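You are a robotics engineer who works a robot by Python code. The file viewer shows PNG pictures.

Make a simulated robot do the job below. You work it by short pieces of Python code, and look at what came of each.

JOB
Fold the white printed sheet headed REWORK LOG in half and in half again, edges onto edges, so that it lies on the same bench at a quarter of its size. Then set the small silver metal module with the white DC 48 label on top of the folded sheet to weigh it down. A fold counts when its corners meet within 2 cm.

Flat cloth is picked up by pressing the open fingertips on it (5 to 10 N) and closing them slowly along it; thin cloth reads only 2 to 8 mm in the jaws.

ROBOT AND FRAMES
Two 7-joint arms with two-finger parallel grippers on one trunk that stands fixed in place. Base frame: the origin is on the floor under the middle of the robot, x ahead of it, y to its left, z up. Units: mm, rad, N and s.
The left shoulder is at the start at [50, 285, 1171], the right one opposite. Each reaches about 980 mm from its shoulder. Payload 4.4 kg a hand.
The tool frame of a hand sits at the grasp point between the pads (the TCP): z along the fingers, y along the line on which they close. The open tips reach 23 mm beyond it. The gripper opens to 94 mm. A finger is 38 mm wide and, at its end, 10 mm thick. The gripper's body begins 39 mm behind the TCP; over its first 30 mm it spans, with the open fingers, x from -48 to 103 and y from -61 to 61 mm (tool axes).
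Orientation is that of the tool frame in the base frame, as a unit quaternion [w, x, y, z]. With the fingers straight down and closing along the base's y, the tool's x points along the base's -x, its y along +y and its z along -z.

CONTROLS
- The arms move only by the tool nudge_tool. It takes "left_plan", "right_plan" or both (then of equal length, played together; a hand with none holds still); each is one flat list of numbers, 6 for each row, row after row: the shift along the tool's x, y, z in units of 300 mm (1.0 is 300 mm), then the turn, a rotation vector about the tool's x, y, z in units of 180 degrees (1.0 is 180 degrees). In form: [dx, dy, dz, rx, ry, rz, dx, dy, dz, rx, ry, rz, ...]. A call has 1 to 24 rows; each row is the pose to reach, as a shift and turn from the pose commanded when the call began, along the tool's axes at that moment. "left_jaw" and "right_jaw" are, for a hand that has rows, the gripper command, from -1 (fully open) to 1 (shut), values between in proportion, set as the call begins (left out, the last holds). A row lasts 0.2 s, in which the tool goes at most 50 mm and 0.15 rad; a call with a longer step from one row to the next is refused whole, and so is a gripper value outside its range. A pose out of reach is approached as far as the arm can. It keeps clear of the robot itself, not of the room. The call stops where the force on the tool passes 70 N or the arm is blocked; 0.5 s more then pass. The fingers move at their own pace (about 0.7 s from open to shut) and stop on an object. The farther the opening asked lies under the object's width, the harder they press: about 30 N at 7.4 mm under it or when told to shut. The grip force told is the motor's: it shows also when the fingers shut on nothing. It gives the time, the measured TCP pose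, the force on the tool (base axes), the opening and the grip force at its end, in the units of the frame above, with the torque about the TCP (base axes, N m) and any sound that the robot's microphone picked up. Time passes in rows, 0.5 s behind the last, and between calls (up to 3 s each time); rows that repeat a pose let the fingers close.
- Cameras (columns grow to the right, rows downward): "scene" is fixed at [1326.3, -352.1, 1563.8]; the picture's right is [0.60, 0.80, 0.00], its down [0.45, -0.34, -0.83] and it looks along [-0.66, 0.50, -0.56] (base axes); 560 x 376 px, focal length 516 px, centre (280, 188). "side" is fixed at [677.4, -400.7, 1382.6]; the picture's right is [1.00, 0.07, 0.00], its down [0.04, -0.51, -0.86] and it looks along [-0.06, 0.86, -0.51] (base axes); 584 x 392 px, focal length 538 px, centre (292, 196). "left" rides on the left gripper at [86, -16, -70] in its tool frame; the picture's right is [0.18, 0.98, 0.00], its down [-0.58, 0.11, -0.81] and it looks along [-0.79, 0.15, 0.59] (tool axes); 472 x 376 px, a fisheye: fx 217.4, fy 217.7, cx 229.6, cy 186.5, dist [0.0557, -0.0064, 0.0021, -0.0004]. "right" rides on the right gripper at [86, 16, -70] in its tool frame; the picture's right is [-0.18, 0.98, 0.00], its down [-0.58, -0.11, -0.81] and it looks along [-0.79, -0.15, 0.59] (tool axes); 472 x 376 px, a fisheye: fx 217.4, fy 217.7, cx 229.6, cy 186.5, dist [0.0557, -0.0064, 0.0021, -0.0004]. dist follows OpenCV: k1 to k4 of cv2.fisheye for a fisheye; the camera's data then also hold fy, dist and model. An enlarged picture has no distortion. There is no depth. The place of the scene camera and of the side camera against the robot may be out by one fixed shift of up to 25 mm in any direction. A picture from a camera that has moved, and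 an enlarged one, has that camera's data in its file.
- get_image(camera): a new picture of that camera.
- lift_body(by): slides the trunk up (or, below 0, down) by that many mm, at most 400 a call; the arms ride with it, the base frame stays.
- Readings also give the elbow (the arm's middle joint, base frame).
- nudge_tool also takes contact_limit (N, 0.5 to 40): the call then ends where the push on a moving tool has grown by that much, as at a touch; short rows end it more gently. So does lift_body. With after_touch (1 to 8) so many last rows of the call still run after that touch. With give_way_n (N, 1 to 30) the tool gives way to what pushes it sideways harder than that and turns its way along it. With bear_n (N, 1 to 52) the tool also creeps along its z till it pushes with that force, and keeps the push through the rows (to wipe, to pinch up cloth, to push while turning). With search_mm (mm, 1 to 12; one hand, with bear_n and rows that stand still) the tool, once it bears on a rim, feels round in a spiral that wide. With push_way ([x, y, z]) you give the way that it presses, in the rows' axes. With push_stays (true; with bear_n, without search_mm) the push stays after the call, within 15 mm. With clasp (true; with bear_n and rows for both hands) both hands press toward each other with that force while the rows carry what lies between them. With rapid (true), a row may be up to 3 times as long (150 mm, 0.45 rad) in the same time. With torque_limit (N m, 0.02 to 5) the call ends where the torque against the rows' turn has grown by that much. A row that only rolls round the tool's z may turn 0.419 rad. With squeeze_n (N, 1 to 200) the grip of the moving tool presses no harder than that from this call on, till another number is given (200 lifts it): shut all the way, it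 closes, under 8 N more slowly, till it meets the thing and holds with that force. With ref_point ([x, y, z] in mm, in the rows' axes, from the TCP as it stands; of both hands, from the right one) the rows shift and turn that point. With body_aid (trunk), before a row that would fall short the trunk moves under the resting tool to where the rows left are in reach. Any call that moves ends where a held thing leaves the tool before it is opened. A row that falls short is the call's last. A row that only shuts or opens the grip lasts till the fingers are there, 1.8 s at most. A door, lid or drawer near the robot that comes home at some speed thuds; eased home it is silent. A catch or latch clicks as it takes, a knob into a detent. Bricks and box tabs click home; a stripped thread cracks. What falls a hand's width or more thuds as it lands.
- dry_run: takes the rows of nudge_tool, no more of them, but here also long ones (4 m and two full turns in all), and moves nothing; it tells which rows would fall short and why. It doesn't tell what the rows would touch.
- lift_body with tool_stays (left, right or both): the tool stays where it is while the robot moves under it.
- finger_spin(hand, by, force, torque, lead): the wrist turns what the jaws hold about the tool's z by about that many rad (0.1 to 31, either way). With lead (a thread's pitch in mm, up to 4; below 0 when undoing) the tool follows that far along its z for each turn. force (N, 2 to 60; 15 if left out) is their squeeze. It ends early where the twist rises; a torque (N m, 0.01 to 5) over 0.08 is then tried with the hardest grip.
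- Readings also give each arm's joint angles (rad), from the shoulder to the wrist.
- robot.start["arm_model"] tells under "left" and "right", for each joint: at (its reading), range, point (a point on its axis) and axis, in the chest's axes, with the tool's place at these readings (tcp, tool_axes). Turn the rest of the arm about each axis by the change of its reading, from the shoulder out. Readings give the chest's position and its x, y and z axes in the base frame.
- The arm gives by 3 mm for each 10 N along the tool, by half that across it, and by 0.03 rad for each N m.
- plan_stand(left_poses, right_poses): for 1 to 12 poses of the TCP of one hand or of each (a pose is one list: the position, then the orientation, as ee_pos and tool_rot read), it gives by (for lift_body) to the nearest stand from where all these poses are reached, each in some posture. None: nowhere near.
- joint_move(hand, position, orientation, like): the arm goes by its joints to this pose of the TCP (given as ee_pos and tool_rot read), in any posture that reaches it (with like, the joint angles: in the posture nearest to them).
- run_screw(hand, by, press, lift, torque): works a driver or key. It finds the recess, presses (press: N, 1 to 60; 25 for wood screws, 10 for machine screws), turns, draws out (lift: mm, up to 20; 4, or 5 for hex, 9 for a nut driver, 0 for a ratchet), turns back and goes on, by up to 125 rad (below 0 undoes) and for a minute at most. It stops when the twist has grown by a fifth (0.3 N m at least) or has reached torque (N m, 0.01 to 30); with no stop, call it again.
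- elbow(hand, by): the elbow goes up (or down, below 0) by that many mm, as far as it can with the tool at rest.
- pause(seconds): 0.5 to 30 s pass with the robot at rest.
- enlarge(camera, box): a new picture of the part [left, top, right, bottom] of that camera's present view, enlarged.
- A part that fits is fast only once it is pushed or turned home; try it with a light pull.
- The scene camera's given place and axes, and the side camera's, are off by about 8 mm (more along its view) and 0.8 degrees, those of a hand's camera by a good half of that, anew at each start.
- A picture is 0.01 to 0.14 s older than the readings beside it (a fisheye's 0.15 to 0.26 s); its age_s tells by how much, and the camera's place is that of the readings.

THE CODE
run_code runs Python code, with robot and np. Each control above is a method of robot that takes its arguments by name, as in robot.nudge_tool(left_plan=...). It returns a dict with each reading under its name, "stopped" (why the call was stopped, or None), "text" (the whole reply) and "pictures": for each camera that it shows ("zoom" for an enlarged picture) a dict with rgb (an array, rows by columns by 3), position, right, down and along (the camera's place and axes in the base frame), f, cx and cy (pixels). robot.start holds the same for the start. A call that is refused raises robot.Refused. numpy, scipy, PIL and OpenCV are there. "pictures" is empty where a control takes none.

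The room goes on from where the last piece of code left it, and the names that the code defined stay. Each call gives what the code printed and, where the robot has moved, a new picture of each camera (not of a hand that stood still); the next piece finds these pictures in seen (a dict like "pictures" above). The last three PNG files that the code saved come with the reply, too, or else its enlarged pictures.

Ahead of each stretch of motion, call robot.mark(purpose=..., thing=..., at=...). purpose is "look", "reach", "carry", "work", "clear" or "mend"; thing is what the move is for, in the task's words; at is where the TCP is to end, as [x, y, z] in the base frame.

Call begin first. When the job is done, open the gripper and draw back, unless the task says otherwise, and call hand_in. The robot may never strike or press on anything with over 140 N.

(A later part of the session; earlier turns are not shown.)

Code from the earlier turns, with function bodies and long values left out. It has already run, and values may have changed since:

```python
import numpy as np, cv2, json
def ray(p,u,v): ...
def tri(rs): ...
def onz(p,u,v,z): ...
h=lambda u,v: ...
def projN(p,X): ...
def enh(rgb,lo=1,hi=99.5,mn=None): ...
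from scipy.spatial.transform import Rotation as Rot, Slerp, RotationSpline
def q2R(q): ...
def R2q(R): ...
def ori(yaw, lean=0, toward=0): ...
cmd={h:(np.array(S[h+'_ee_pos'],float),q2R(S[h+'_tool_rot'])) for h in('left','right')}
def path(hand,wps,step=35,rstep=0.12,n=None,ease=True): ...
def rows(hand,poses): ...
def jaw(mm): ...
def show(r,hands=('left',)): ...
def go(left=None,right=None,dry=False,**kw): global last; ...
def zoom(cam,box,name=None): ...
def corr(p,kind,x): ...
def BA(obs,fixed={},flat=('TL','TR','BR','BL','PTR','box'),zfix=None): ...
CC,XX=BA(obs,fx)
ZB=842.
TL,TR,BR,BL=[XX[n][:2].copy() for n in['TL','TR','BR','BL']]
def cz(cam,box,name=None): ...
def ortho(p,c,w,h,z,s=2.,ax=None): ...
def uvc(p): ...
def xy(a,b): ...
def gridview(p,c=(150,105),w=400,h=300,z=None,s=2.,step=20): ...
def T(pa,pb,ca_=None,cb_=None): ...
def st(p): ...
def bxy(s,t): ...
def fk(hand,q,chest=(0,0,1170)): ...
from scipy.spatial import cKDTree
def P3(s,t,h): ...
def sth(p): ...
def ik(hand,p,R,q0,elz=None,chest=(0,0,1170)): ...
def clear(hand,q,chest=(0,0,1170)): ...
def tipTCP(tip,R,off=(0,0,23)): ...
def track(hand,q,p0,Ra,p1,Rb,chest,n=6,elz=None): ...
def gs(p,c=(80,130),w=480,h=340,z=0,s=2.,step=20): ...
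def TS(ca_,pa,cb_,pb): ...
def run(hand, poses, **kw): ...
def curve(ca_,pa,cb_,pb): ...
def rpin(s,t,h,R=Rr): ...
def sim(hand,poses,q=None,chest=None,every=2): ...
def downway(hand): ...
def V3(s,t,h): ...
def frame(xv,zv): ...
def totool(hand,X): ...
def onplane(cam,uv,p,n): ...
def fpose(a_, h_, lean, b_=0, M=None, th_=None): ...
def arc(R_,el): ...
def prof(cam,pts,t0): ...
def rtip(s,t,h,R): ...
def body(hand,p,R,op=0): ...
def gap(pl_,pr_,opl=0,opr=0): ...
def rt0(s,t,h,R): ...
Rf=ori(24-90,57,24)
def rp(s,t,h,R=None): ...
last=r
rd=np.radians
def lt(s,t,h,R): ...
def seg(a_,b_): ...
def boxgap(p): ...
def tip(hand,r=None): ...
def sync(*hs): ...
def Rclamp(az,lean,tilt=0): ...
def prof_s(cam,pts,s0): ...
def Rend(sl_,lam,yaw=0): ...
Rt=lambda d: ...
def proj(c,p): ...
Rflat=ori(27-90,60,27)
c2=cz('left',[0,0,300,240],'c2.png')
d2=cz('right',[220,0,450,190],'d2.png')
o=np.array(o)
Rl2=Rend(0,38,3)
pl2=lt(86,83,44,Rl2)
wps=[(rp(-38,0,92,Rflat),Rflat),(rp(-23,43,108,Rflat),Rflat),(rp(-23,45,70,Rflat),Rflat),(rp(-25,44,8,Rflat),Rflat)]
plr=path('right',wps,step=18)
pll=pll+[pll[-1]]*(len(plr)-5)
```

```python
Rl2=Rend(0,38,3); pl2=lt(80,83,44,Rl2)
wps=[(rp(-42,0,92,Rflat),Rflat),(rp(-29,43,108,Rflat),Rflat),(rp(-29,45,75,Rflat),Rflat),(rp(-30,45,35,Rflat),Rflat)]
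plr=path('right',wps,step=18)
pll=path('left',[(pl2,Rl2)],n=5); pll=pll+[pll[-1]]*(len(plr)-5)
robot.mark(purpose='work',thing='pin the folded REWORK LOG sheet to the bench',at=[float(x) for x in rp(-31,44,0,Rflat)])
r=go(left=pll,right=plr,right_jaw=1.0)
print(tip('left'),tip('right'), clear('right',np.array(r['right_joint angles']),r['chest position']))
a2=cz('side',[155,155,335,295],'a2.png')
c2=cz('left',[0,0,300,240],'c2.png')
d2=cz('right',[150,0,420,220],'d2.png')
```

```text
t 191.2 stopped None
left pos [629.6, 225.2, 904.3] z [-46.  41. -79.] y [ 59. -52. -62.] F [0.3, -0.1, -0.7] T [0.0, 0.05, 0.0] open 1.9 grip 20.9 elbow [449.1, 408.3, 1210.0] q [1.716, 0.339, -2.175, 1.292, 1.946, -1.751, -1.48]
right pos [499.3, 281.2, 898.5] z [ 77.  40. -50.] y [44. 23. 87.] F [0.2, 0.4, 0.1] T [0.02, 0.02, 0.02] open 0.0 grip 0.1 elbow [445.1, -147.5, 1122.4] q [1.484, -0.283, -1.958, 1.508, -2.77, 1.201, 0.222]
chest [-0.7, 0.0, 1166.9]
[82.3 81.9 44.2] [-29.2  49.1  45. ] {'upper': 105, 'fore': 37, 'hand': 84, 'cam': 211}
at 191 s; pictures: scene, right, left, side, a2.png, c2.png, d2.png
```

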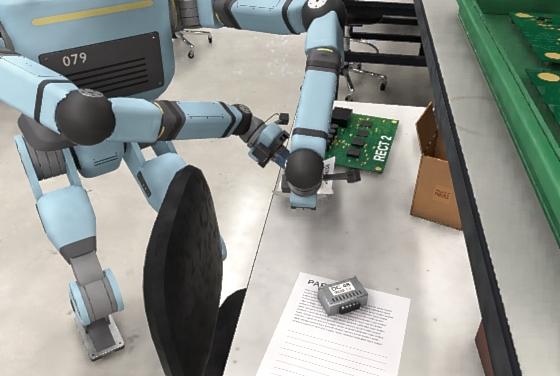

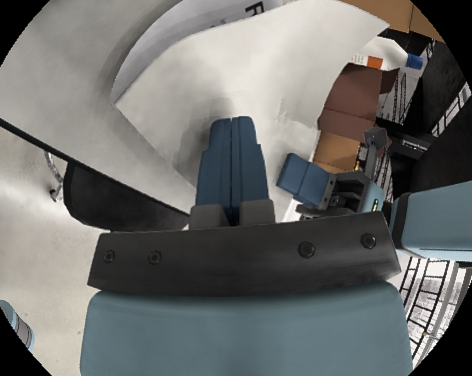

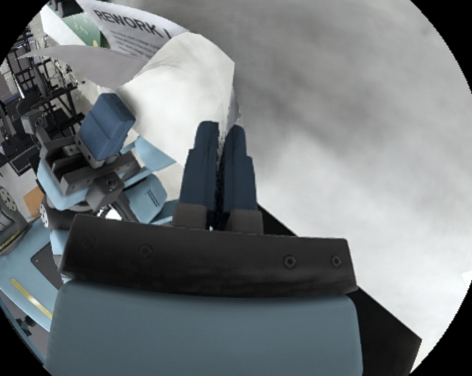

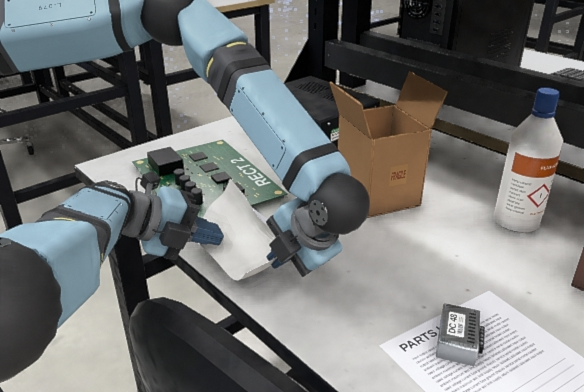

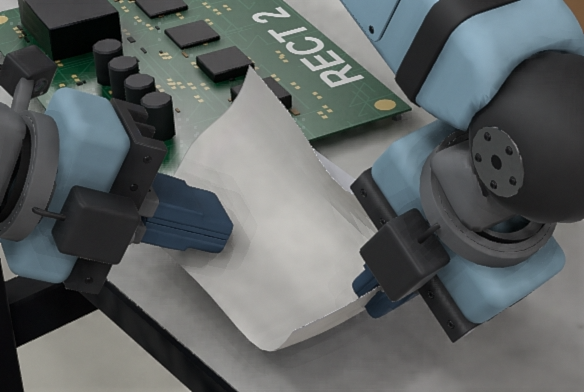

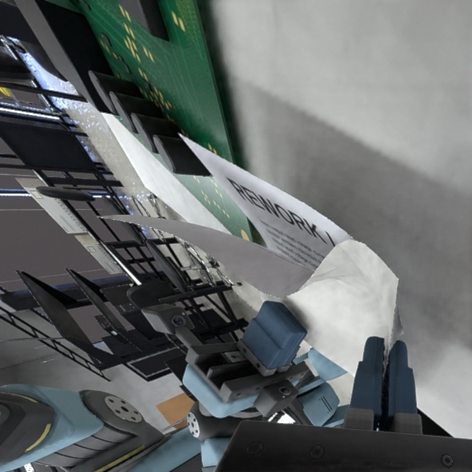

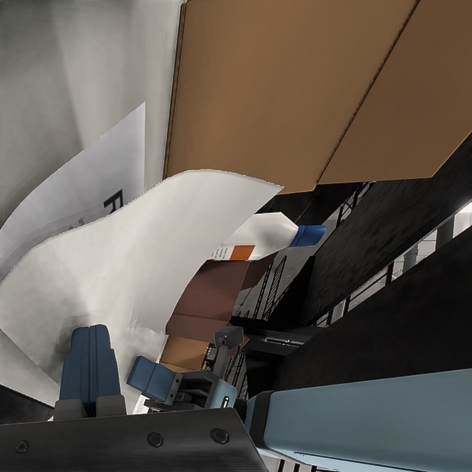

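```python
d3=cz('right',[90,60,230,200],'d3.png')
print('top far corner',TS(a2,(251,67),d2,(284,188)),TS(c2,(100,217),d2,(284,188)))
print('bottom far corner',TS(c2,(178,132),d2,(145,100)))
a3=cz('side',[195,170,285,290],'a3.png')
b3=cz('scene',[262,140,352,210],'b3.png')
```

```text
top far corner (array([-77.5, 107.4, 108.4]), 0.6) (array([-80. , 102.3, 108.8]), 1.4)
bottom far corner (array([-98.2, 134.9,  49.4]), 0.5)
at 191 s; pictures: d3.png, a3.png, b3.png
```

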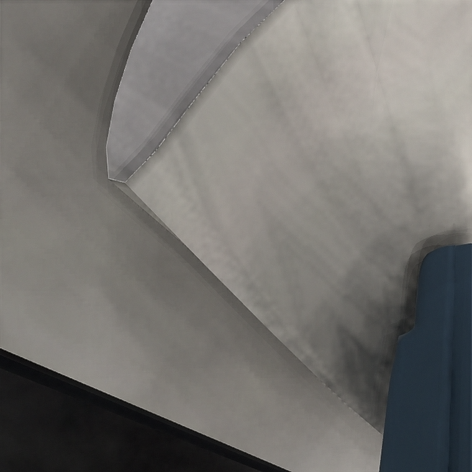

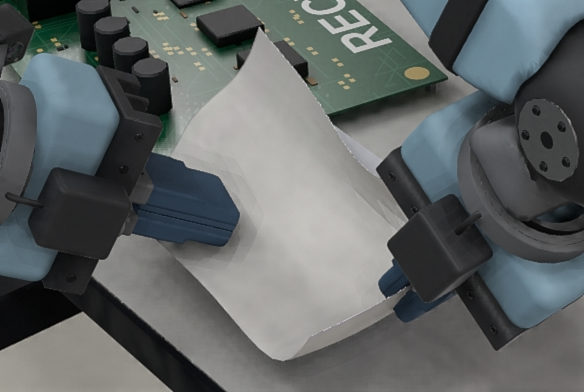

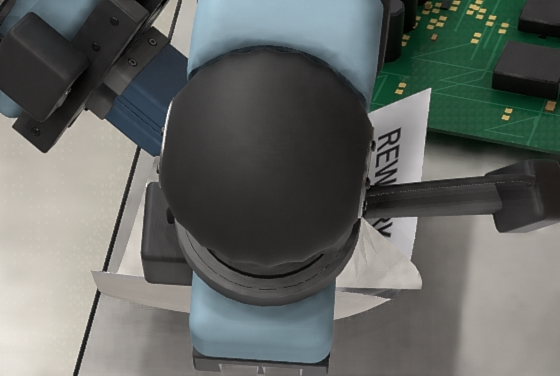

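```python
curve(a3,[(172,250),(195,278),(220,308),(245,337),(275,359)],b3,[(137,160),(125,200),(113,240),(103,275),(102,290)])
curve(d3,[(128,183),(200,255),(290,345),(385,440)],a3,[(130,195),(172,250),(195,278),(220,308),(245,337),(275,359)])
for h_ in (0,8,16,24): print(h_, sth(onz(d3,128,183,ZB+h_)),sth(onz(d3,108,179,ZB+h_)))
```

```text
(172, 250) [-20.9   9.9  44.8] 1.0
(195, 278) [-0.3  8.9 41.2] 0.0
(220, 308) [21.9  7.7 36.8] 0.0
(245, 337) [43.3  6.8 32.8] 0.1
(275, 359) [65.2  8.1 32.6] 0.0
(128, 183) [-97.   28.3  28.9] 2.9
(200, 255) [-89.4  24.8  34.7] 2.4
(290, 345) [-78.5  19.9  43. ] 1.6
(385, 440) [-65.   13.7  53.4] 0.6
0 [-83.2  33.7   0. ] [-85.9  32.1   0. ]
8 [-87.4  31.4   8. ] [-89.8  29.9   8. ]
16 [-91.5  29.   16. ] [-93.7  27.7  16. ]
24 [-95.6  26.7  24. ] [-97.7  25.6  24. ]
at 191 s; pictures: none, as the robot has not moved
```

```python
plr=path('right',[(rp(-30,44,4,Rflat),Rflat)],step=12)
sim('right',plr,every=1)
```

```text
0 0.0 [1.47, -0.29, -1.97, 1.49, -2.77, 1.19, 0.23] [ 230. -313.  279.] [103, 33, 81, 209]
1 0.0 [1.46, -0.29, -1.98, 1.48, -2.79, 1.19, 0.23] [ 228. -313.  272.] [99, 28, 76, 204]
2 0.0 [1.44, -0.29, -1.99, 1.47, -2.8, 1.18, 0.24] [ 226. -313.  266.] [95, 23, 71, 200]
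3 0.0 [1.43, -0.29, -2.0, 1.46, -2.81, 1.18, 0.25] [ 225. -313.  263.] [94, 21, 69, 198]
at 191 s; pictures: none, as the robot has not moved
```

```python
robot.mark(purpose='work',thing='pin the folded REWORK LOG sheet to the bench',at=[float(x) for x in rp(-30,44,0,Rflat)])
r=go(right=plr)
r=go(right=[cmd['right']]*3,bear_n=18,push_way=downway('right'),push_stays=True)
print(r['text'][:300])
print(tip('left'),tip('right'), clear('right',np.array(r['right_joint angles']),r['chest position']),r['left_force'])
a2=cz('side',[165,170,325,295],'a2.png')
c2=cz('left',[20,0,300,220],'c2.png')
d2=cz('right',[100,0,400,240],'d2.png')
```

```text
t 192.3 stopped None
right pos [498.2, 281.7, 867.3] z [ 77.  40. -50.] y [44. 23. 87.] F [-0.4, -0.2, 2.0] T [0.0, -0.06, -0.01] open 0.0 grip 0.1 elbow [440.2, -146.2, 1100.1] q [1.436, -0.293, -1.997, 1.47, -2.815, 1.182, 0.246]
chest [-0.6, 0.0, 1166.9]
t 193.3 stopped None
right pos [496.6, 280.6, 863.7] z [ 77.  40. -49.] y [44. 22. 87.] F [-1.2, -0.6, 13.0] T [0.21, -0.06, 0.03] open 0.0 grip 0.1 elbow [443.1, -146.9, 1100.6] q [1.424, -0.295, -2.005, 1.463, -2.834, 1.178, 0.258]
chest [-1.1, -0.5, 1165.8]
time_s: 193.3
left_ee_pos: [628.4, 225.2, 904.7]
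left_tool_rot: [-0.3, 0.863, 0.385, -0.13]
left_force: [-1.0, 1.1, 0.4]
left_mean force: [-0.48, 0.75, 0.18]
left_torque: [0.01, -0.07, -0.09]
left_opening: 2.2
left_finger_force: 20.4
left_joint angles: [1.716, 0.34, -2.176, 1.293, 1.944, -1.749, -1.
[81.4 81.1 44.6] [-30.7  46.8  10.4] {'upper': 92, 'fore': 19, 'hand': 66, 'cam': 196} [-1.0, 1.1, 0.4]
at 194 s; pictures: scene, right, side, a2.png, c2.png, d2.png
```

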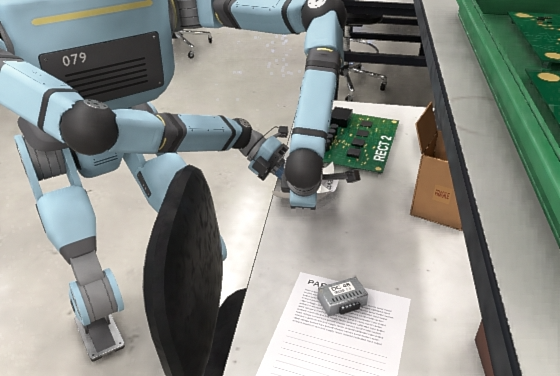

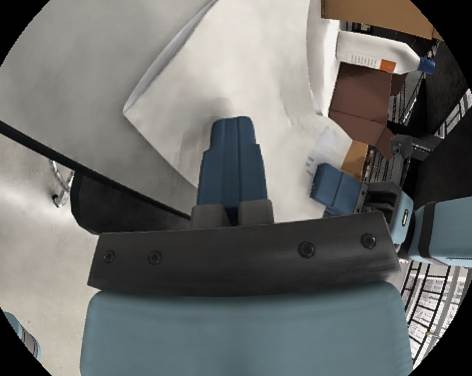

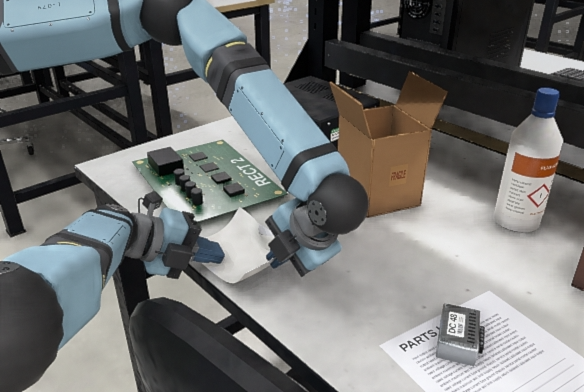

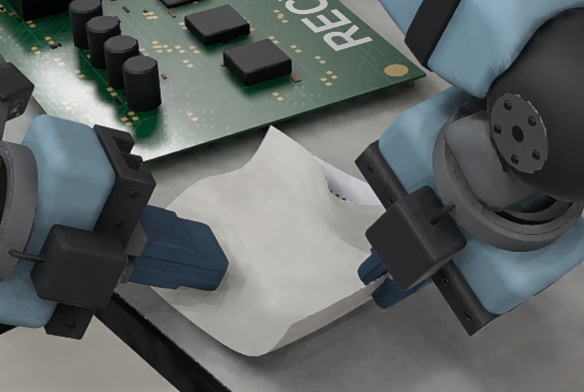

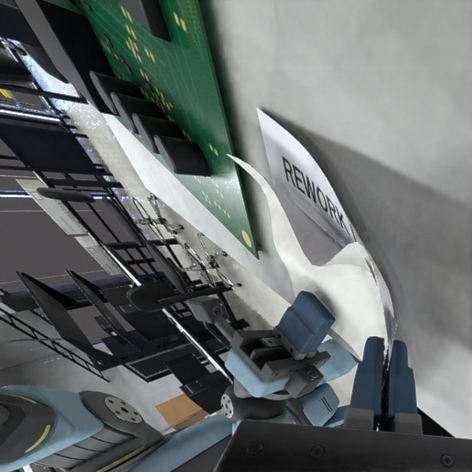

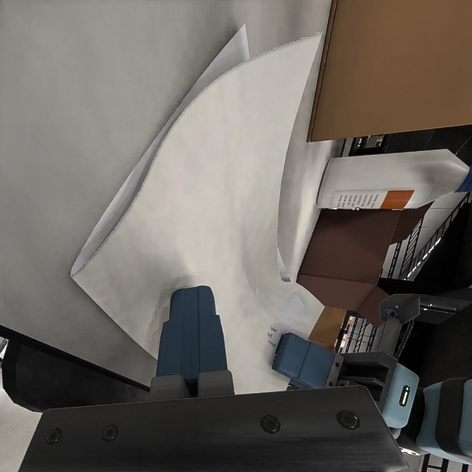

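```python
print('top far corner',TS(a2,(271,126),d2,(321,33)),TS(c2,(227,154),d2,(321,33)))
print('bottom far corner',TS(c2,(257,107),d2,(245,24)))
for h_ in (0,8,16,24): print(h_, sth(onz(d2,72,275,ZB+h_)),sth(onz(d2,155,360,ZB+h_)))
print('top back edge');curve(a2,[(285,136),(300,146),(315,156),(327,178),(336,197),(350,203),(375,206)],d2,[(321,33),(308,70),(293,115),(283,165),(278,215),(278,260),(284,283),(300,283),(323,303)])
print('top far edge');curve(a2,[(258,148),(240,162),(215,173),(190,186),(168,203)],d2,[(321,33),(280,45),(240,63),(205,90),(175,130),(150,175),(120,215),(72,275)])
b2=cz('scene',[262,140,352,215],'b2.png')
a3=cz('side',[195,235,285,295],'a3.png')
print(robot.pause.__doc__)
```

```text
top far corner (array([-91.4, 128.5,  33.7]), 2.3) (array([-89.8, 132.7,  32.4]), 2.7)
bottom far corner (array([-92.1, 154.5,   0.2]), 0.3)
0 [-98.9  22.8   0. ] [-42.7  16.    0. ]
8 [-103.6   20.4    8. ] [-54.8  14.5   8. ]
16 [-108.3   18.    16. ] [-66.9  13.   16. ]
24 [-112.9   15.6   24. ] [-78.9  11.5  24. ]
top back edge
(285, 136) [-78.  128.5  30.6] 0.0
(300, 146) [-67.6 131.2  27.6] 0.0
(315, 156) [-56.6 133.5  25.4] 0.1
(327, 178) [-33.6 124.3  26. ] 0.0
(336, 197) [-10.7 112.9  30.3] 0.0
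(350, 203) [  0.9 113.4  32.2] 0.0
(375, 206) [  5.3 126.9  26.4] 0.0
top far edge
(258, 148) [-94.7 120.6  17.6] 0.1
(240, 162) [-96.9 109.   12.1] 0.1
(215, 173) [-99.6  93.3  10. ] 0.0
(190, 186) [-100.1   76.4    8.4] 0.1
(168, 203) [-98.   60.    5.5] 0.1
None
at 194 s; pictures: b2.png, a3.png
```

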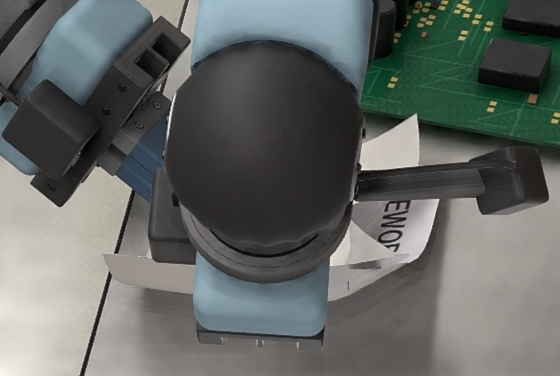

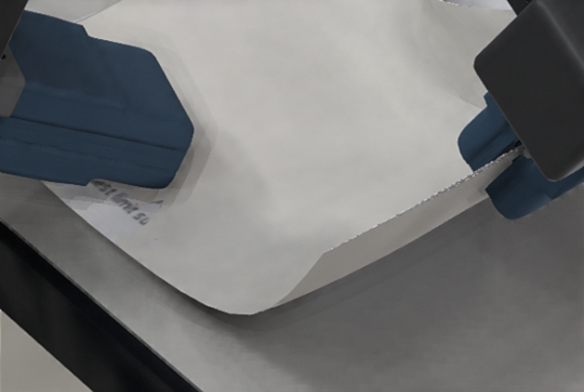

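```python
print('top far corner',TS(a2,(271,126),b2,(417,114)),TS(c2,(227,154),b2,(417,114)),TS(c2,(227,154),a2,(271,126)))
print('spine end +s',TS(a3,(325,252),b2,(104,254)),'kink',TS(a3,(245,315),b2,(108,280)))
c3=cz('left',[130,40,270,180],'c3.png')
d3=cz('right',[110,0,330,150],'d3.png')
a4=cz('side',[200,200,290,260],'a4.png')
```

```text
top far corner (array([-101.3,  134.9,   25.4]), 1.4) (array([-91.6, 133.4,  30.8]), 2.7) (array([-95. , 130.9,  27.8]), 0.5)
spine end +s (array([92.9,  8.4, 60.9]), 0.1) kink (array([63.4,  5.2, 25.9]), 0.4)
at 194 s; pictures: c3.png, d3.png, a4.png
```

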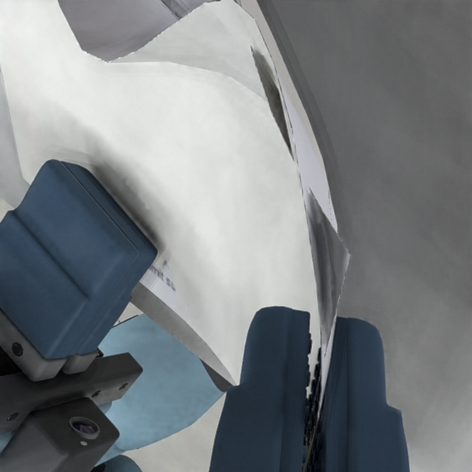

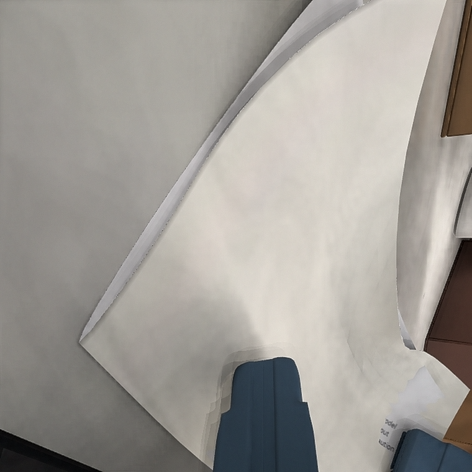

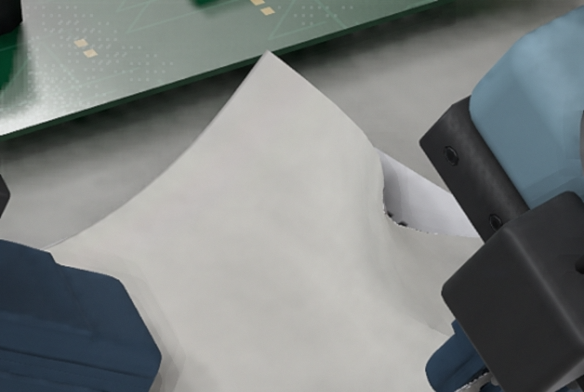

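```python
M=np.array([-96.6,95.]);th=rd(-4)
W=[(158,3,72,24,0),(128,10,86,10,-3),(95,14,88,-3,-4),(62,14,78,-16,-4),(38,8,54,-26,-4),(26,2,28,-31,-4),(24,0,8,-31,-4)]
def fp(a_,b_,h_,lean,yw):
    p,R_=fpose(a_,h_,lean,b_)
    tp=p+R_.apply([0,0,23]);R2=Rot.from_euler('z',yw-np.degrees(th),degrees=True)*R_
    return tipTCP(tp,R2),R2
wp=[fp(*w) for w in W]
pl=path('left',wp,step=22,rstep=0.1)
print(len(pl))
go(left=pl,dry=True)
prr=(np.array(last['right_ee_pos']),q2R(last['right_tool_rot']))
print([gap(p,prr) for p in pl]);print([boxgap(p) for p in pl])
sim('left',pl)
KR=cKDTree(body('right',*prr))
print('near corner',[(sth(p+R_.apply([-74,0,4])).round().tolist(),round(KR.query(p+R_.apply([-74,0,4]))[0])) for p,R_ in pl])
```

```text
15
every row is in reach
[90, 88, 83, 76, 72, 69, 67, 64, 60, 55, 51, 41, 29, 22, 21]
[131, 124, 113, 103, 96, 93, 92, 95, 100, 108, 119, 134, 150, 157, 159]
0 0.0 [1.74, 0.37, -2.16, 1.34, 1.93, -1.71, -1.48] [-176.   90.  378.] [349, 160, 131, 264]
2 0.0 [1.8, 0.5, -2.13, 1.51, 1.87, -1.57, -1.47] [-229.  107.  399.] [384, 178, 145, 277]
4 0.0 [1.84, 0.65, -2.1, 1.66, 1.79, -1.43, -1.49] [-290.  121.  407.] [408, 205, 159, 298]
6 0.0 [1.86, 0.81, -2.08, 1.8, 1.71, -1.28, -1.51] [-357.  127.  401.] [422, 237, 175, 315]
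8 0.0 [1.86, 0.98, -2.07, 1.92, 1.63, -1.12, -1.54] [-426.  124.  385.] [428, 266, 191, 333]
10 0.0 [1.82, 1.14, -2.07, 2.01, 1.55, -0.93, -1.58] [-489.  111.  361.] [429, 289, 201, 347]
12 0.0 [1.74, 1.26, -2.1, 2.07, 1.47, -0.72, -1.63] [-533.   95.  339.] [429, 297, 200, 349]
14 0.0 [1.68, 1.26, -2.13, 2.06, 1.41, -0.62, -1.62] [-533.   95.  330.] [429, 289, 193, 340]
near corner [([91.0, 10.0, 66.0], 94), ([81.0, 11.0, 79.0], 86), ([70.0, 13.0, 89.0], 78), ([57.0, 16.0, 97.0], 69), ([41.0, 20.0, 103.0], 54), ([26.0, 23.0, 105.0], 40), ([9.0, 26.0, 107.0], 27), ([-7.0, 29.0, 107.0], 19), ([-23.0, 30.0, 104.0], 15), ([-39.0, 31.0, 98.0], 9), ([-55.0, 30.0, 89.0], 5), ([-70.0, 27.0, 73.0], 8), ([-82.0, 24.0, 55.0], 17), ([-87.0, 21.0, 35.0], 23), ([-88.0, 20.0, 24.0], 26)]
at 194 s; pictures: scene, side
```

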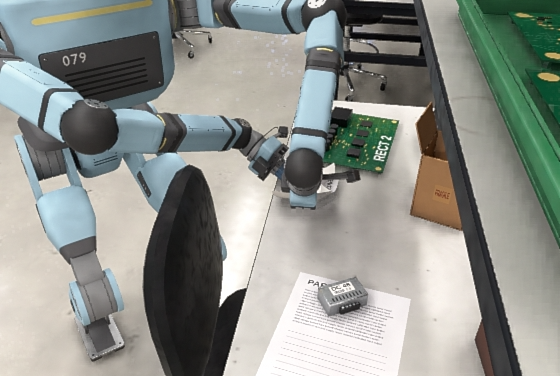

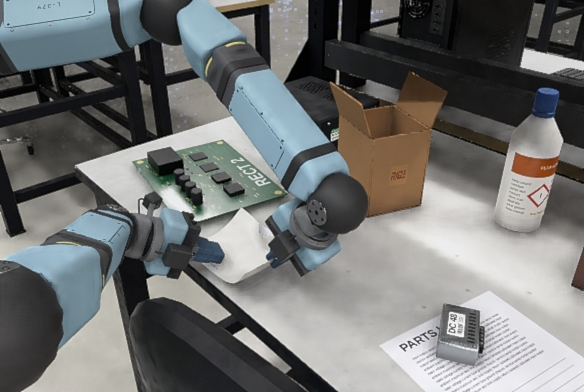

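```python
W=[(158,3,70,24,0),(128,11,83,10,-3),(95,18,84,-3,-4),(62,22,72,-16,-4),(38,16,50,-26,-4),(26,4,28,-31,-4)]
wp=[fp(*w) for w in W]
pl=path('left',wp,step=22,rstep=0.1)
print([round(KR.query(p+R_.apply([-74,0,4]))[0]) for p,R_ in pl])
pl=path('left',wp[:3],step=20,rstep=0.09)
robot.mark(purpose='work',thing='second fold of the REWORK LOG sheet',at=[float(x) for x in fp(24,0,6,-31,-4)[0]])
r=go(left=pl)
print(tip('left'),tip('right'),r['right_force'])
a2=cz('side',[165,170,325,295],'a2.png')
c2=cz('left',[60,0,400,260],'c2.png')
d2=cz('right',[100,0,420,250],'d2.png')
```

```text
[94, 86, 78, 69, 54, 40, 27, 20, 18, 15, 15, 16, 20, 22]
t 196.5 stopped None
left pos [576.2, 306.8, 946.4] z [   3.   -5. -100.] y [ 66. -75.   6.] F [-4.5, -7.1, -7.5] T [-0.33, 0.19, 0.25] open 1.9 grip 19.5 elbow [317.0, 602.1, 1234.4] q [1.847, 0.892, -2.075, 1.852, 1.676, -1.192, -1.52]
chest [-0.9, -1.0, 1166.6]
[  2.3 102.2  81.4] [-30.   52.    8.1] [5.7, 7.1, 19.0]
at 197 s; pictures: scene, left, side, a2.png, c2.png, d2.png
```

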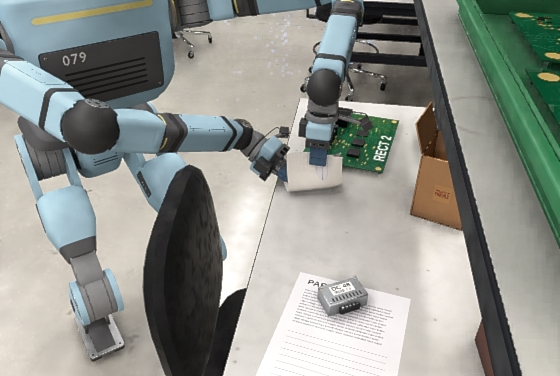

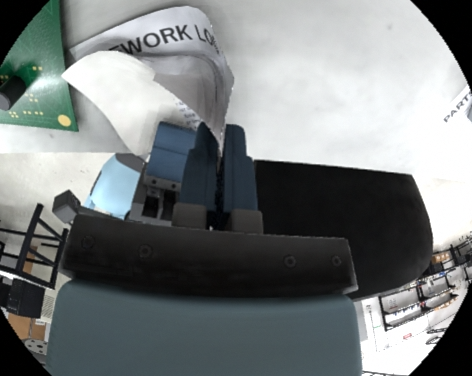

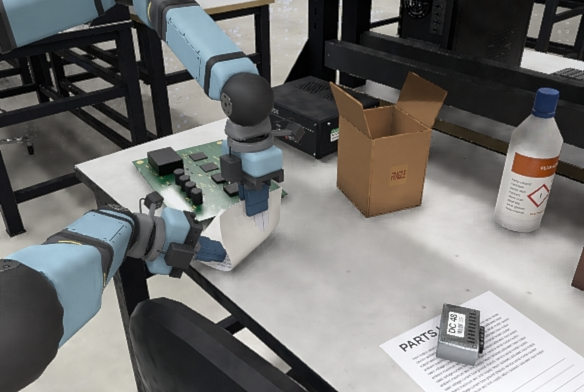

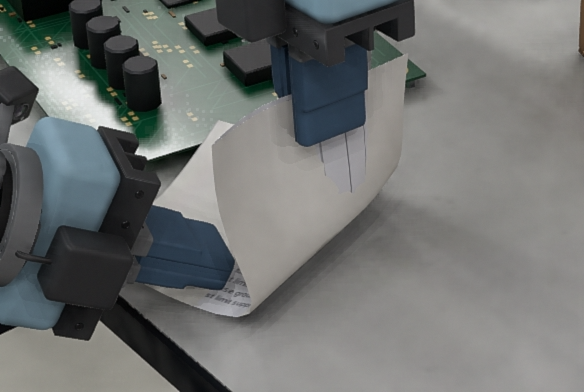

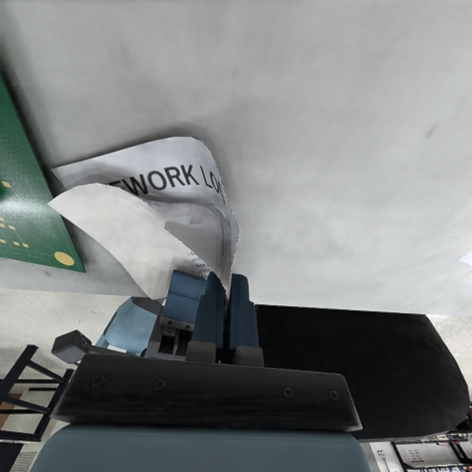

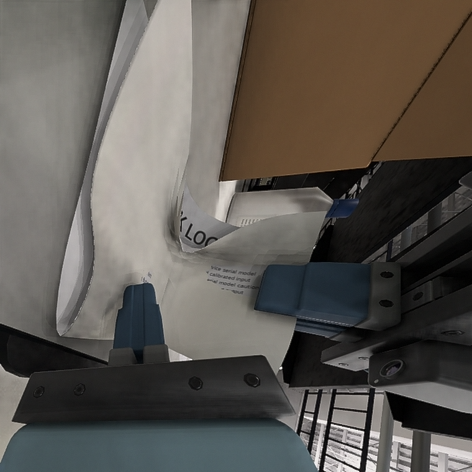

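```python
d3=cz('right',[90,0,300,260],'d3.png')
b2=cz('scene',[262,130,362,205],'b2.png')
print('bottom far corner',sth(onz(c2,50,168,ZB+1)))
print('top far corner',TS(c2,(48,203),a2,(219,121)))
for h_ in (0,8,16): print(h_, sth(onz(d2,60,337,ZB+h_)),sth(onz(d2,112,338,ZB+h_)))
print('bottom far edge',[sth(onz(d2,*p,ZB+2)) for p in [(57,320),(66,260),(80,190),(100,100),(125,5)]])
print('bottom back edge',[sth(onz(c2,*p,ZB+1)) for p in [(50,168),(100,155),(150,141),(185,136)]])
c3=cz('left',[50,0,270,170],'c3.png')
```

```text
bottom far corner [-126.2  132.3    1. ]
top far corner (array([-127.9,  117.4,   21.1]), 1.0)
0 [-82.2   4.2   0. ] [-42.9  17.1   0. ]
8 [-89.3   4.4   8. ] [-55.4  15.5   8. ]
16 [-96.4   4.6  16. ] [-67.8  14.   16. ]
bottom far edge [array([-89.4,  10.1,   2. ]), array([-98.9,  31.9,   2. ]), array([-107.6,   55.3,    2. ]), array([-117. ,   82.8,    2. ]), array([-125.3,  111.3,    2. ])]
bottom back edge [array([-126.2,  132.3,    1. ]), array([-88.9, 143.8,   1. ]), array([-53.9, 155. ,   1. ]), array([-31. , 160.2,   1. ])]
at 197 s; pictures: d3.png, b2.png, c3.png
```

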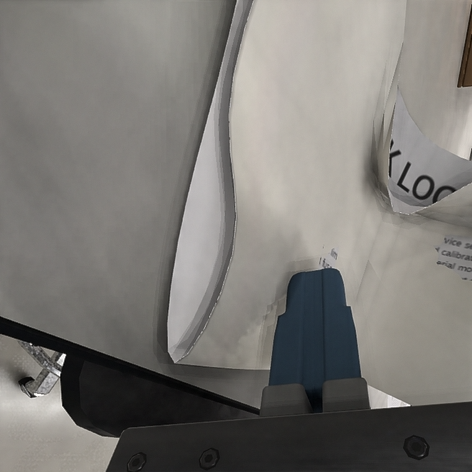

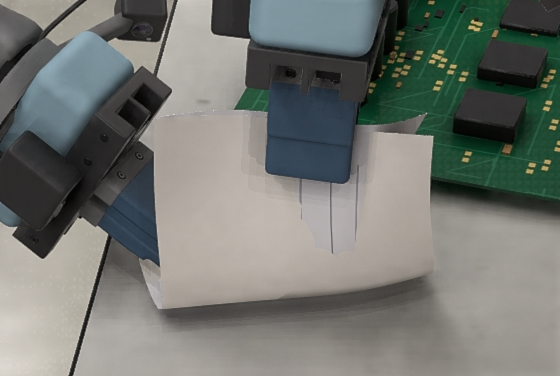

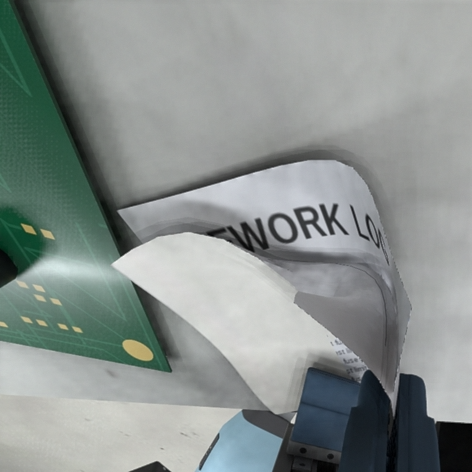

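```python
a3=cz('side',[215,165,295,235],'a3.png')
pL=np.array(last['left_ee_pos']);RL=q2R(last['left_tool_rot'])
for nm,(A_,pa,B_,pb) in dict(near=(a2,(213,147),b2,(152,118)),D=(a2,(407,56),b2,(431,136)),spinecrease=(a2,(248,315),b2,(162,308)),backcrease=(a2,(400,170),b2,(434,270))).items():
    q,e=TS(A_,pa,B_,pb);print(nm,q,e,RL.inv().apply(P3(*q)-pL).round(1))
prr=(np.array(last['right_ee_pos']),q2R(last['right_tool_rot']))
M=np.array([-108.3,74.6]);th=rd(17.5)
for ln in (-31,-25,-20,-15,-10,0):
    p=fp(24,0,6,ln,17.5);print(ln,gap(p,prr),sth(body('left',*p)).min(0) if False else '')
gs(corr(seen['side'],'side',CC['side']),c=(-110,110),w=320,h=260,z=0,s=3).save('g.png')
```

```text
near [  7.1  27.7 107.7] 0.1 [-74.3  10.9  -1.7]
D [  1.2 154.6 107.2] 0.1 [52.  -2.8 -3.7]
spinecrease [14.7 34.8  6.8] 0.6 [-65.5  12.3  99.3]
backcrease [-15.  161.4  23.9] 0.3 [ 58.8 -24.1  78.5]
-31 3 
-25 3 
-20 3 
-15 2 
-10 4 
0 5
at 197 s; pictures: a3.png, g.png
```

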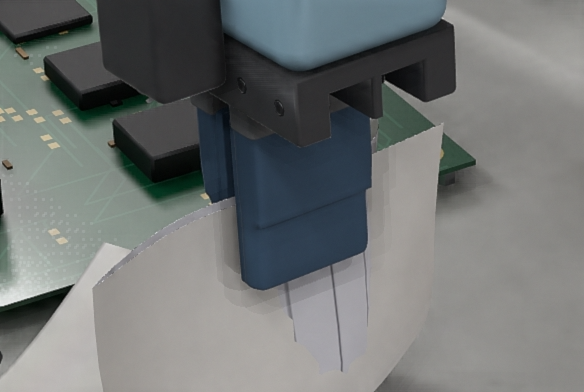

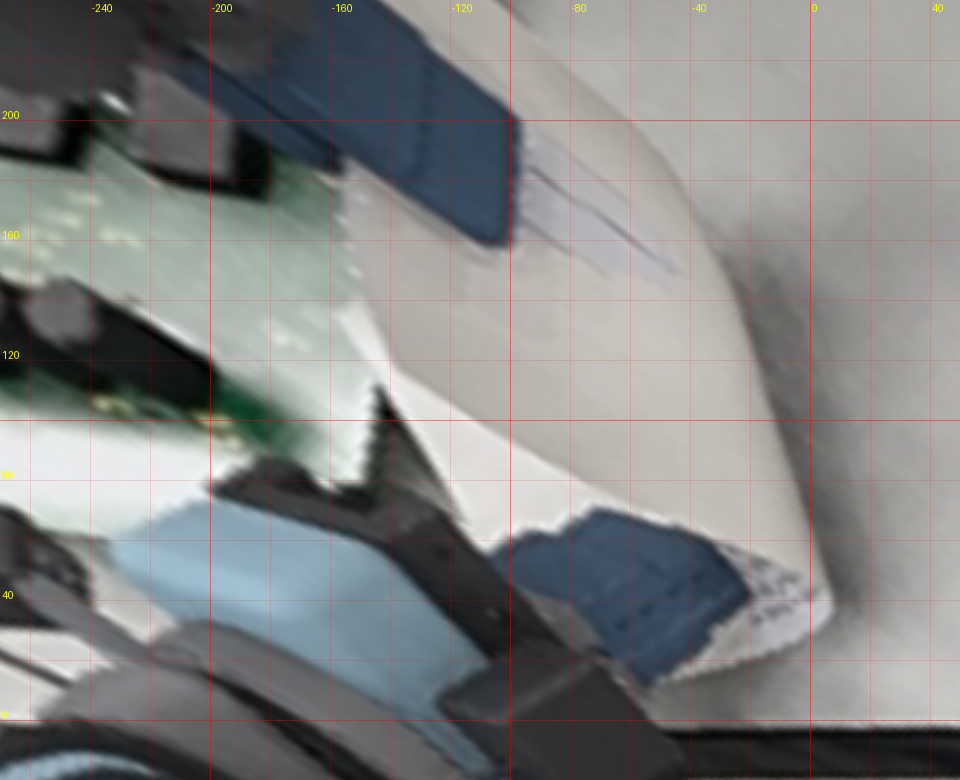

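```python
def LP(s_,t_,h_,lean,yw):
    R_=ori(-135+yw,lean,135+yw);return tipTCP(P3(s_,t_,h_),R_),R_
tg=LP(24,92,80,-3,-12)
sync('right')
pr,Rr=cmd['right']
up=(pr+np.array([0,0,14.]),Rr)
pll=[cmd['left']]*1+path('left',[tg],n=6)
plr=path('right',[up],n=3); plr+= [plr[-1]]*(len(pll)-len(plr))
go(left=pll,right=plr,dry=True)
robot.mark(purpose='mend',thing='swing the REWORK LOG sheet back square',at=[float(x) for x in tg[0]])
r=go(left=pll,right=plr)
print(tip('left'),tip('right'))
a2=cz('side',[165,170,325,295],'a2.png')
c2=cz('left',[20,0,300,220],'c2.png')
d2=cz('right',[100,0,420,250],'d2.png')
```

```text
every row is in reach
t 198.2 stopped None
left pos [584.4, 281.4, 947.0] z [   3.   -4. -100.] y [ 55. -84.   5.] F [0.4, 1.1, 3.5] T [-0.02, 0.1, 0.03] open 1.8 grip 19.7 elbow [338.4, 581.8, 1238.0] q [1.834, 0.827, -2.066, 1.824, 1.679, -1.19, -1.63]
right pos [497.8, 281.3, 868.4] z [ 77.  40. -50.] y [44. 23. 87.] F [-0.2, 0.1, 0.0] T [0.01, 0.04, -0.01] open 0.0 grip 0.0 elbow [441.8, -144.7, 1105.5] q [1.431, -0.293, -1.997, 1.468, -2.817, 1.182, 0.244]
chest [-0.2, -0.1, 1168.7]
[25.9 90.1 82. ] [-30.4  48.1  14.9]
at 198 s; pictures: scene, right, left, side, a2.png, c2.png, d2.png
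```

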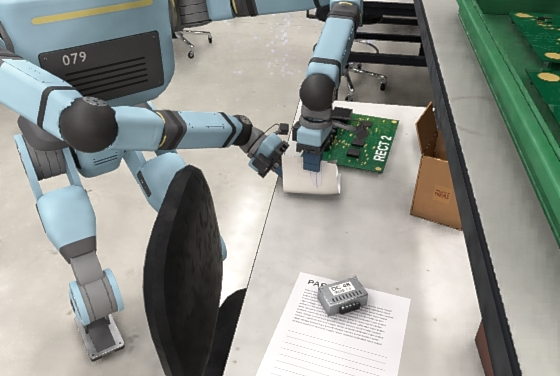

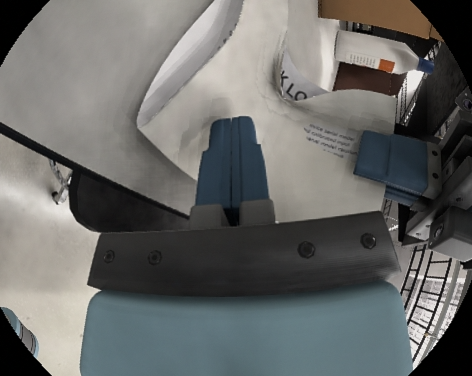

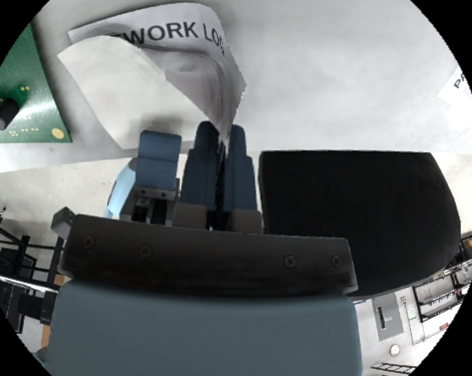

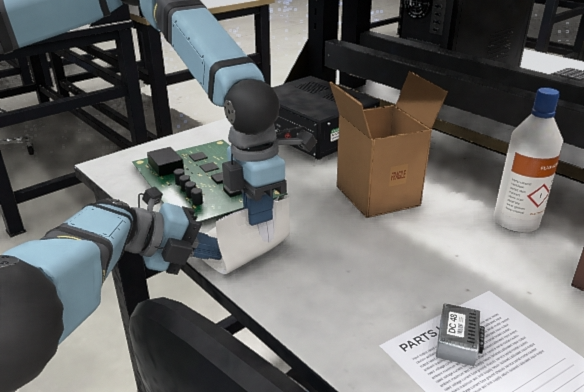

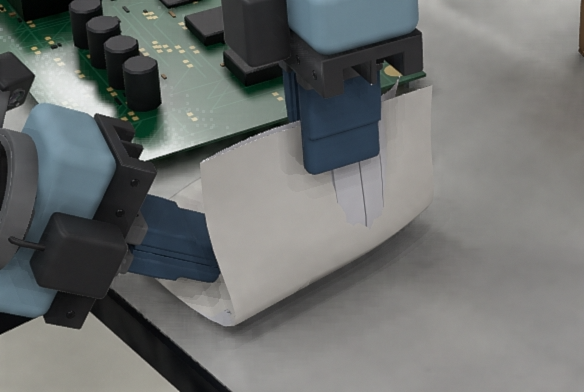

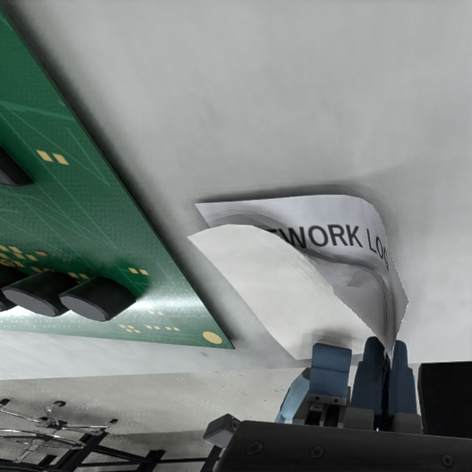

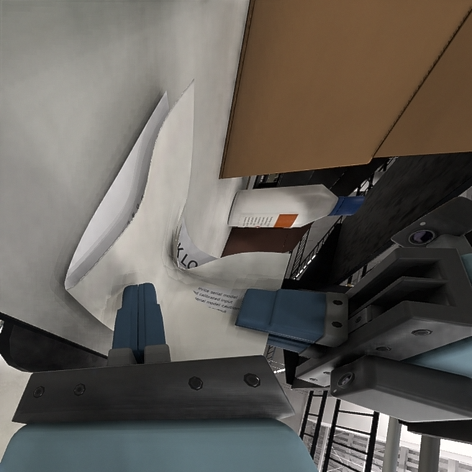

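```python
b2=cz('scene',[262,135,362,210],'b2.png')
c3=cz('left',[50,0,270,170],'c3.png')
d3=cz('right',[120,0,340,200],'d3.png')
print('A',TS(c2,(194,203),d2,(166,91)))
print('B',TS(c2,(187,238),d2,(194,78)))
print('spine end',TS(c2,(296,359),d2,(66,287)))
print('top far edge');curve(c2,[(200,250),(225,275),(250,305),(275,335)],d2,[(194,78),(172,105),(157,135),(150,170),(140,205),(120,235),(95,262),(66,287)])
```

```text
A (array([-93.7, 154.2,  -0.3]), 0.9)
B (array([-97.6, 141.7,  20.1]), 1.1)
spine end (array([-87. ,  22.6,   3.8]), 2.4)
top far edge
(200, 250) [-97.  133.9  16. ] 0.0
(225, 275) [-94.5 117.1  12.6] 0.1
(250, 305) [-89.1  94.4  14.9] 0.0
(275, 335) [-85.1  62.9  14. ] 0.1
at 198 s; pictures: b2.png, c3.png, d3.png
```

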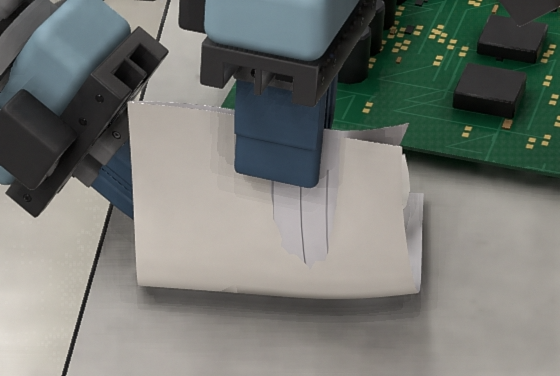

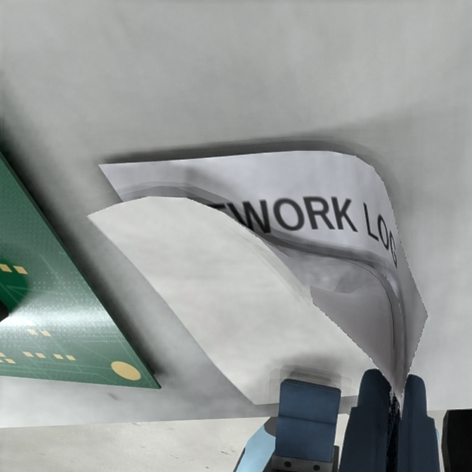

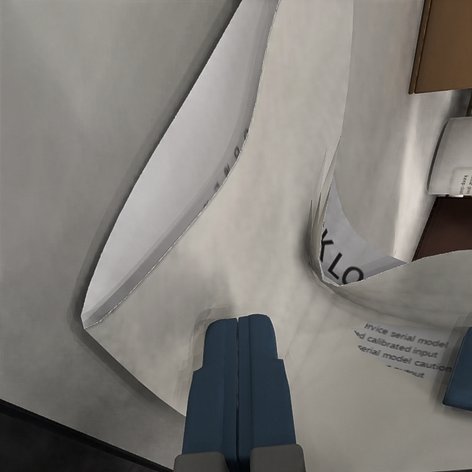

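```python
pL=np.array(last['left_ee_pos']);RL=q2R(last['left_tool_rot'])
for nm,(A_,pa,B_,pb) in dict(near=(a2,(201,162),b2,(128,101)),D=(a2,(432,86),b2,(402,147)),C=(a2,(400,74),b2,(407,124)),spinecrease=(a2,(230,324),b2,(137,286)),backcrease=(a2,(429,203),b2,(419,292))).items():
    q,e=TS(A_,pa,B_,pb);print(nm,q,e,RL.inv().apply(P3(*q)-pL).round(1))
print('bottom back edge');curve(c3,[(130,163),(200,158),(260,152),(320,150),(355,157),(380,183),(400,230),(420,290)],b2,[(424,170),(423,200),(422,250),(420,292),(408,280),(404,240),(407,200),(409,170),(402,147)])
print('spine',[sth(onz(d3,*p,ZB+4)) for p in [(83,328),(120,365),(185,415)]],[sth(onz(a2,*p,ZB+4)) for p in [(160,285),(190,305),(222,326)]])
a3=cz('side',[190,235,260,285],'a3.png')
```

```text
near [ 11.9  17.5 105.5] 0.4 [-74.    2.5  -0.4]
D [ 34.  143.8 107.5] 0.4 [54.2 -1.7 -2.6]
C [  7.5 144.5 103. ] 0.0 [ 49.4 -28.1   0.5]
spinecrease [15.6 23.3  5.8] 0.8 [-67.5  -0.2  99.3]
backcrease [ 15.5 156.8  18.3] 1.3 [ 63.2 -27.   85.4]
bottom back edge
(130, 163) [-112.3  146.9  -53. ] 0.0
(200, 158) [-47.6 155.2   4.6] 0.0
(260, 152) [-23.2 156.2   3.4] 0.0
(320, 150) [  2.1 156.8   9. ] 0.0
(355, 157) [ 16.9 156.8  25.5] 0.0
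(380, 183) [ 25.5 150.9  32.1] 0.0
(400, 230) [ 30.8 154.2  94.1] 0.0
(420, 290) [ 35.  145.2 103.1] 0.1
spine [array([-88.8,  23.1,   4. ]), array([-75.2,  21.6,   4. ]), array([-40. ,  21.4,   4. ])] [array([-38.7,  16.1,   4. ]), array([-14.1,  18.5,   4. ]), array([11.1, 21.2,  4. ])]
at 198 s; pictures: a3.png
```

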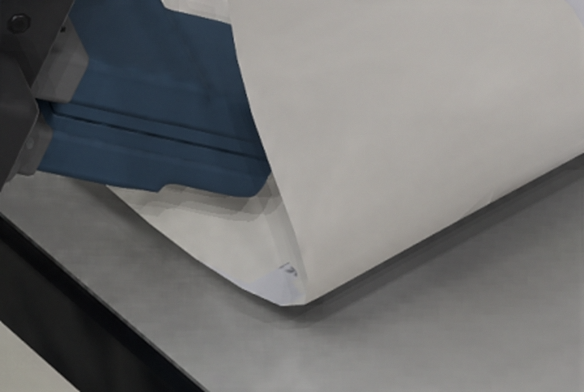

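```python
sync('right')
pin=(rp(-30,33,3,Rflat),Rflat)
plr=path('right',[(rp(-30,36,7,Rflat),Rflat),pin],n=3)
sim('right',plr,every=1)
M=np.array([-90.6,96.]);th=rd(1.5)
W=[(104,0,79,-12,-6),(84,1,75,-22,-1),(66,2,66,-30,1.5),(47,2,51,-31,1.5),(34,1,31,-31,1.5),(27,0,8,-31,1.5)]
wp=[fp(*w) for w in W]
pl=path('left',wp,step=16,rstep=0.09)
prr=(rp(-30,33,0,Rflat),Rflat);KR=cKDTree(body('right',*prr))
print(len(pl),[gap(p,prr) for p in pl])
print('near corner',[(sth(p+R_.apply([-74,0,0])).round().tolist(),round(KR.query(p+R_.apply([-74,0,0]))[0])) for p,R_ in pl])
go(left=pl,dry=True)
```

```text
0 0.0 [1.43, -0.29, -2.0, 1.48, -2.82, 1.19, 0.25] [ 228. -314.  264.] [95, 23, 68, 197]
1 0.0 [1.43, -0.28, -2.0, 1.5, -2.82, 1.2, 0.25] [ 231. -315.  264.] [96, 23, 65, 193]
2 0.0 [1.43, -0.28, -2.0, 1.5, -2.83, 1.2, 0.26] [ 231. -315.  262.] [96, 22, 63, 191]
12 [68, 65, 62, 55, 47, 41, 38, 37, 33, 29, 28, 26]
near corner [([7.0, 22.0, 103.0], 23), ([4.0, 24.0, 102.0], 23), ([-1.0, 26.0, 101.0], 22), ([-8.0, 26.0, 99.0], 19), ([-17.0, 25.0, 96.0], 15), ([-27.0, 25.0, 91.0], 12), ([-38.0, 25.0, 84.0], 13), ([-50.0, 25.0, 74.0], 14), ([-60.0, 24.0, 63.0], 16), ([-67.0, 24.0, 50.0], 12), ([-72.0, 23.0, 35.0], 17), ([-74.0, 22.0, 28.0], 18)]
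every row is in reach
at 198 s; pictures: scene, side
```

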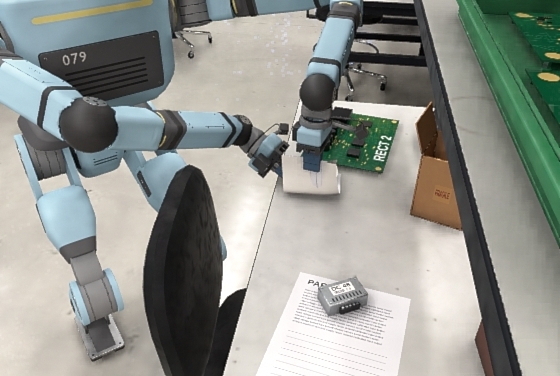

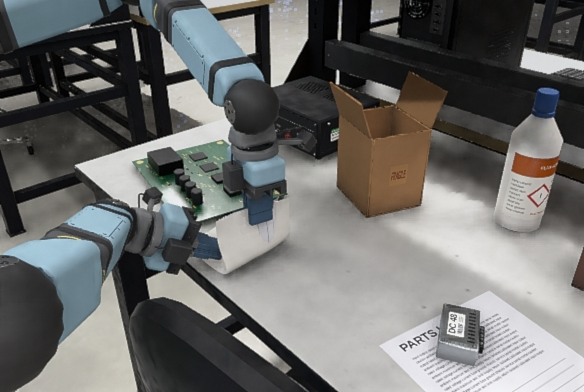

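```python
pin=(rp(-30,35,2.5,Rflat),Rflat)
plr=path('right',[(rp(-30,37,6,Rflat),Rflat),pin],n=3)
robot.mark(purpose='work',thing='pin the folded REWORK LOG sheet to the bench',at=[float(x) for x in rp(-30,35,0,Rflat)])
r=go(right=plr,bear_n=22,push_way=downway('right'),push_stays=True)
print(tip('right'))
d2=cz('right',[100,0,420,250],'d2.png')
c2=cz('left',[20,0,300,220],'c2.png')
```

```text
t 199.2 stopped None
right pos [495.2, 274.9, 859.8] z [ 78.  40. -48.] y [43. 21. 88.] F [4.7, 4.5, 29.9] T [0.25, -0.52, 0.06] open 0.0 grip 0.0 elbow [439.4, -146.2, 1095.9] q [1.412, -0.288, -2.014, 1.473, -2.864, 1.197, 0.276]
chest [-2.2, -0.9, 1167.3]
[-27.4  41.9   6.8]
at 199 s; pictures: scene, right, side, d2.png, c2.png
```

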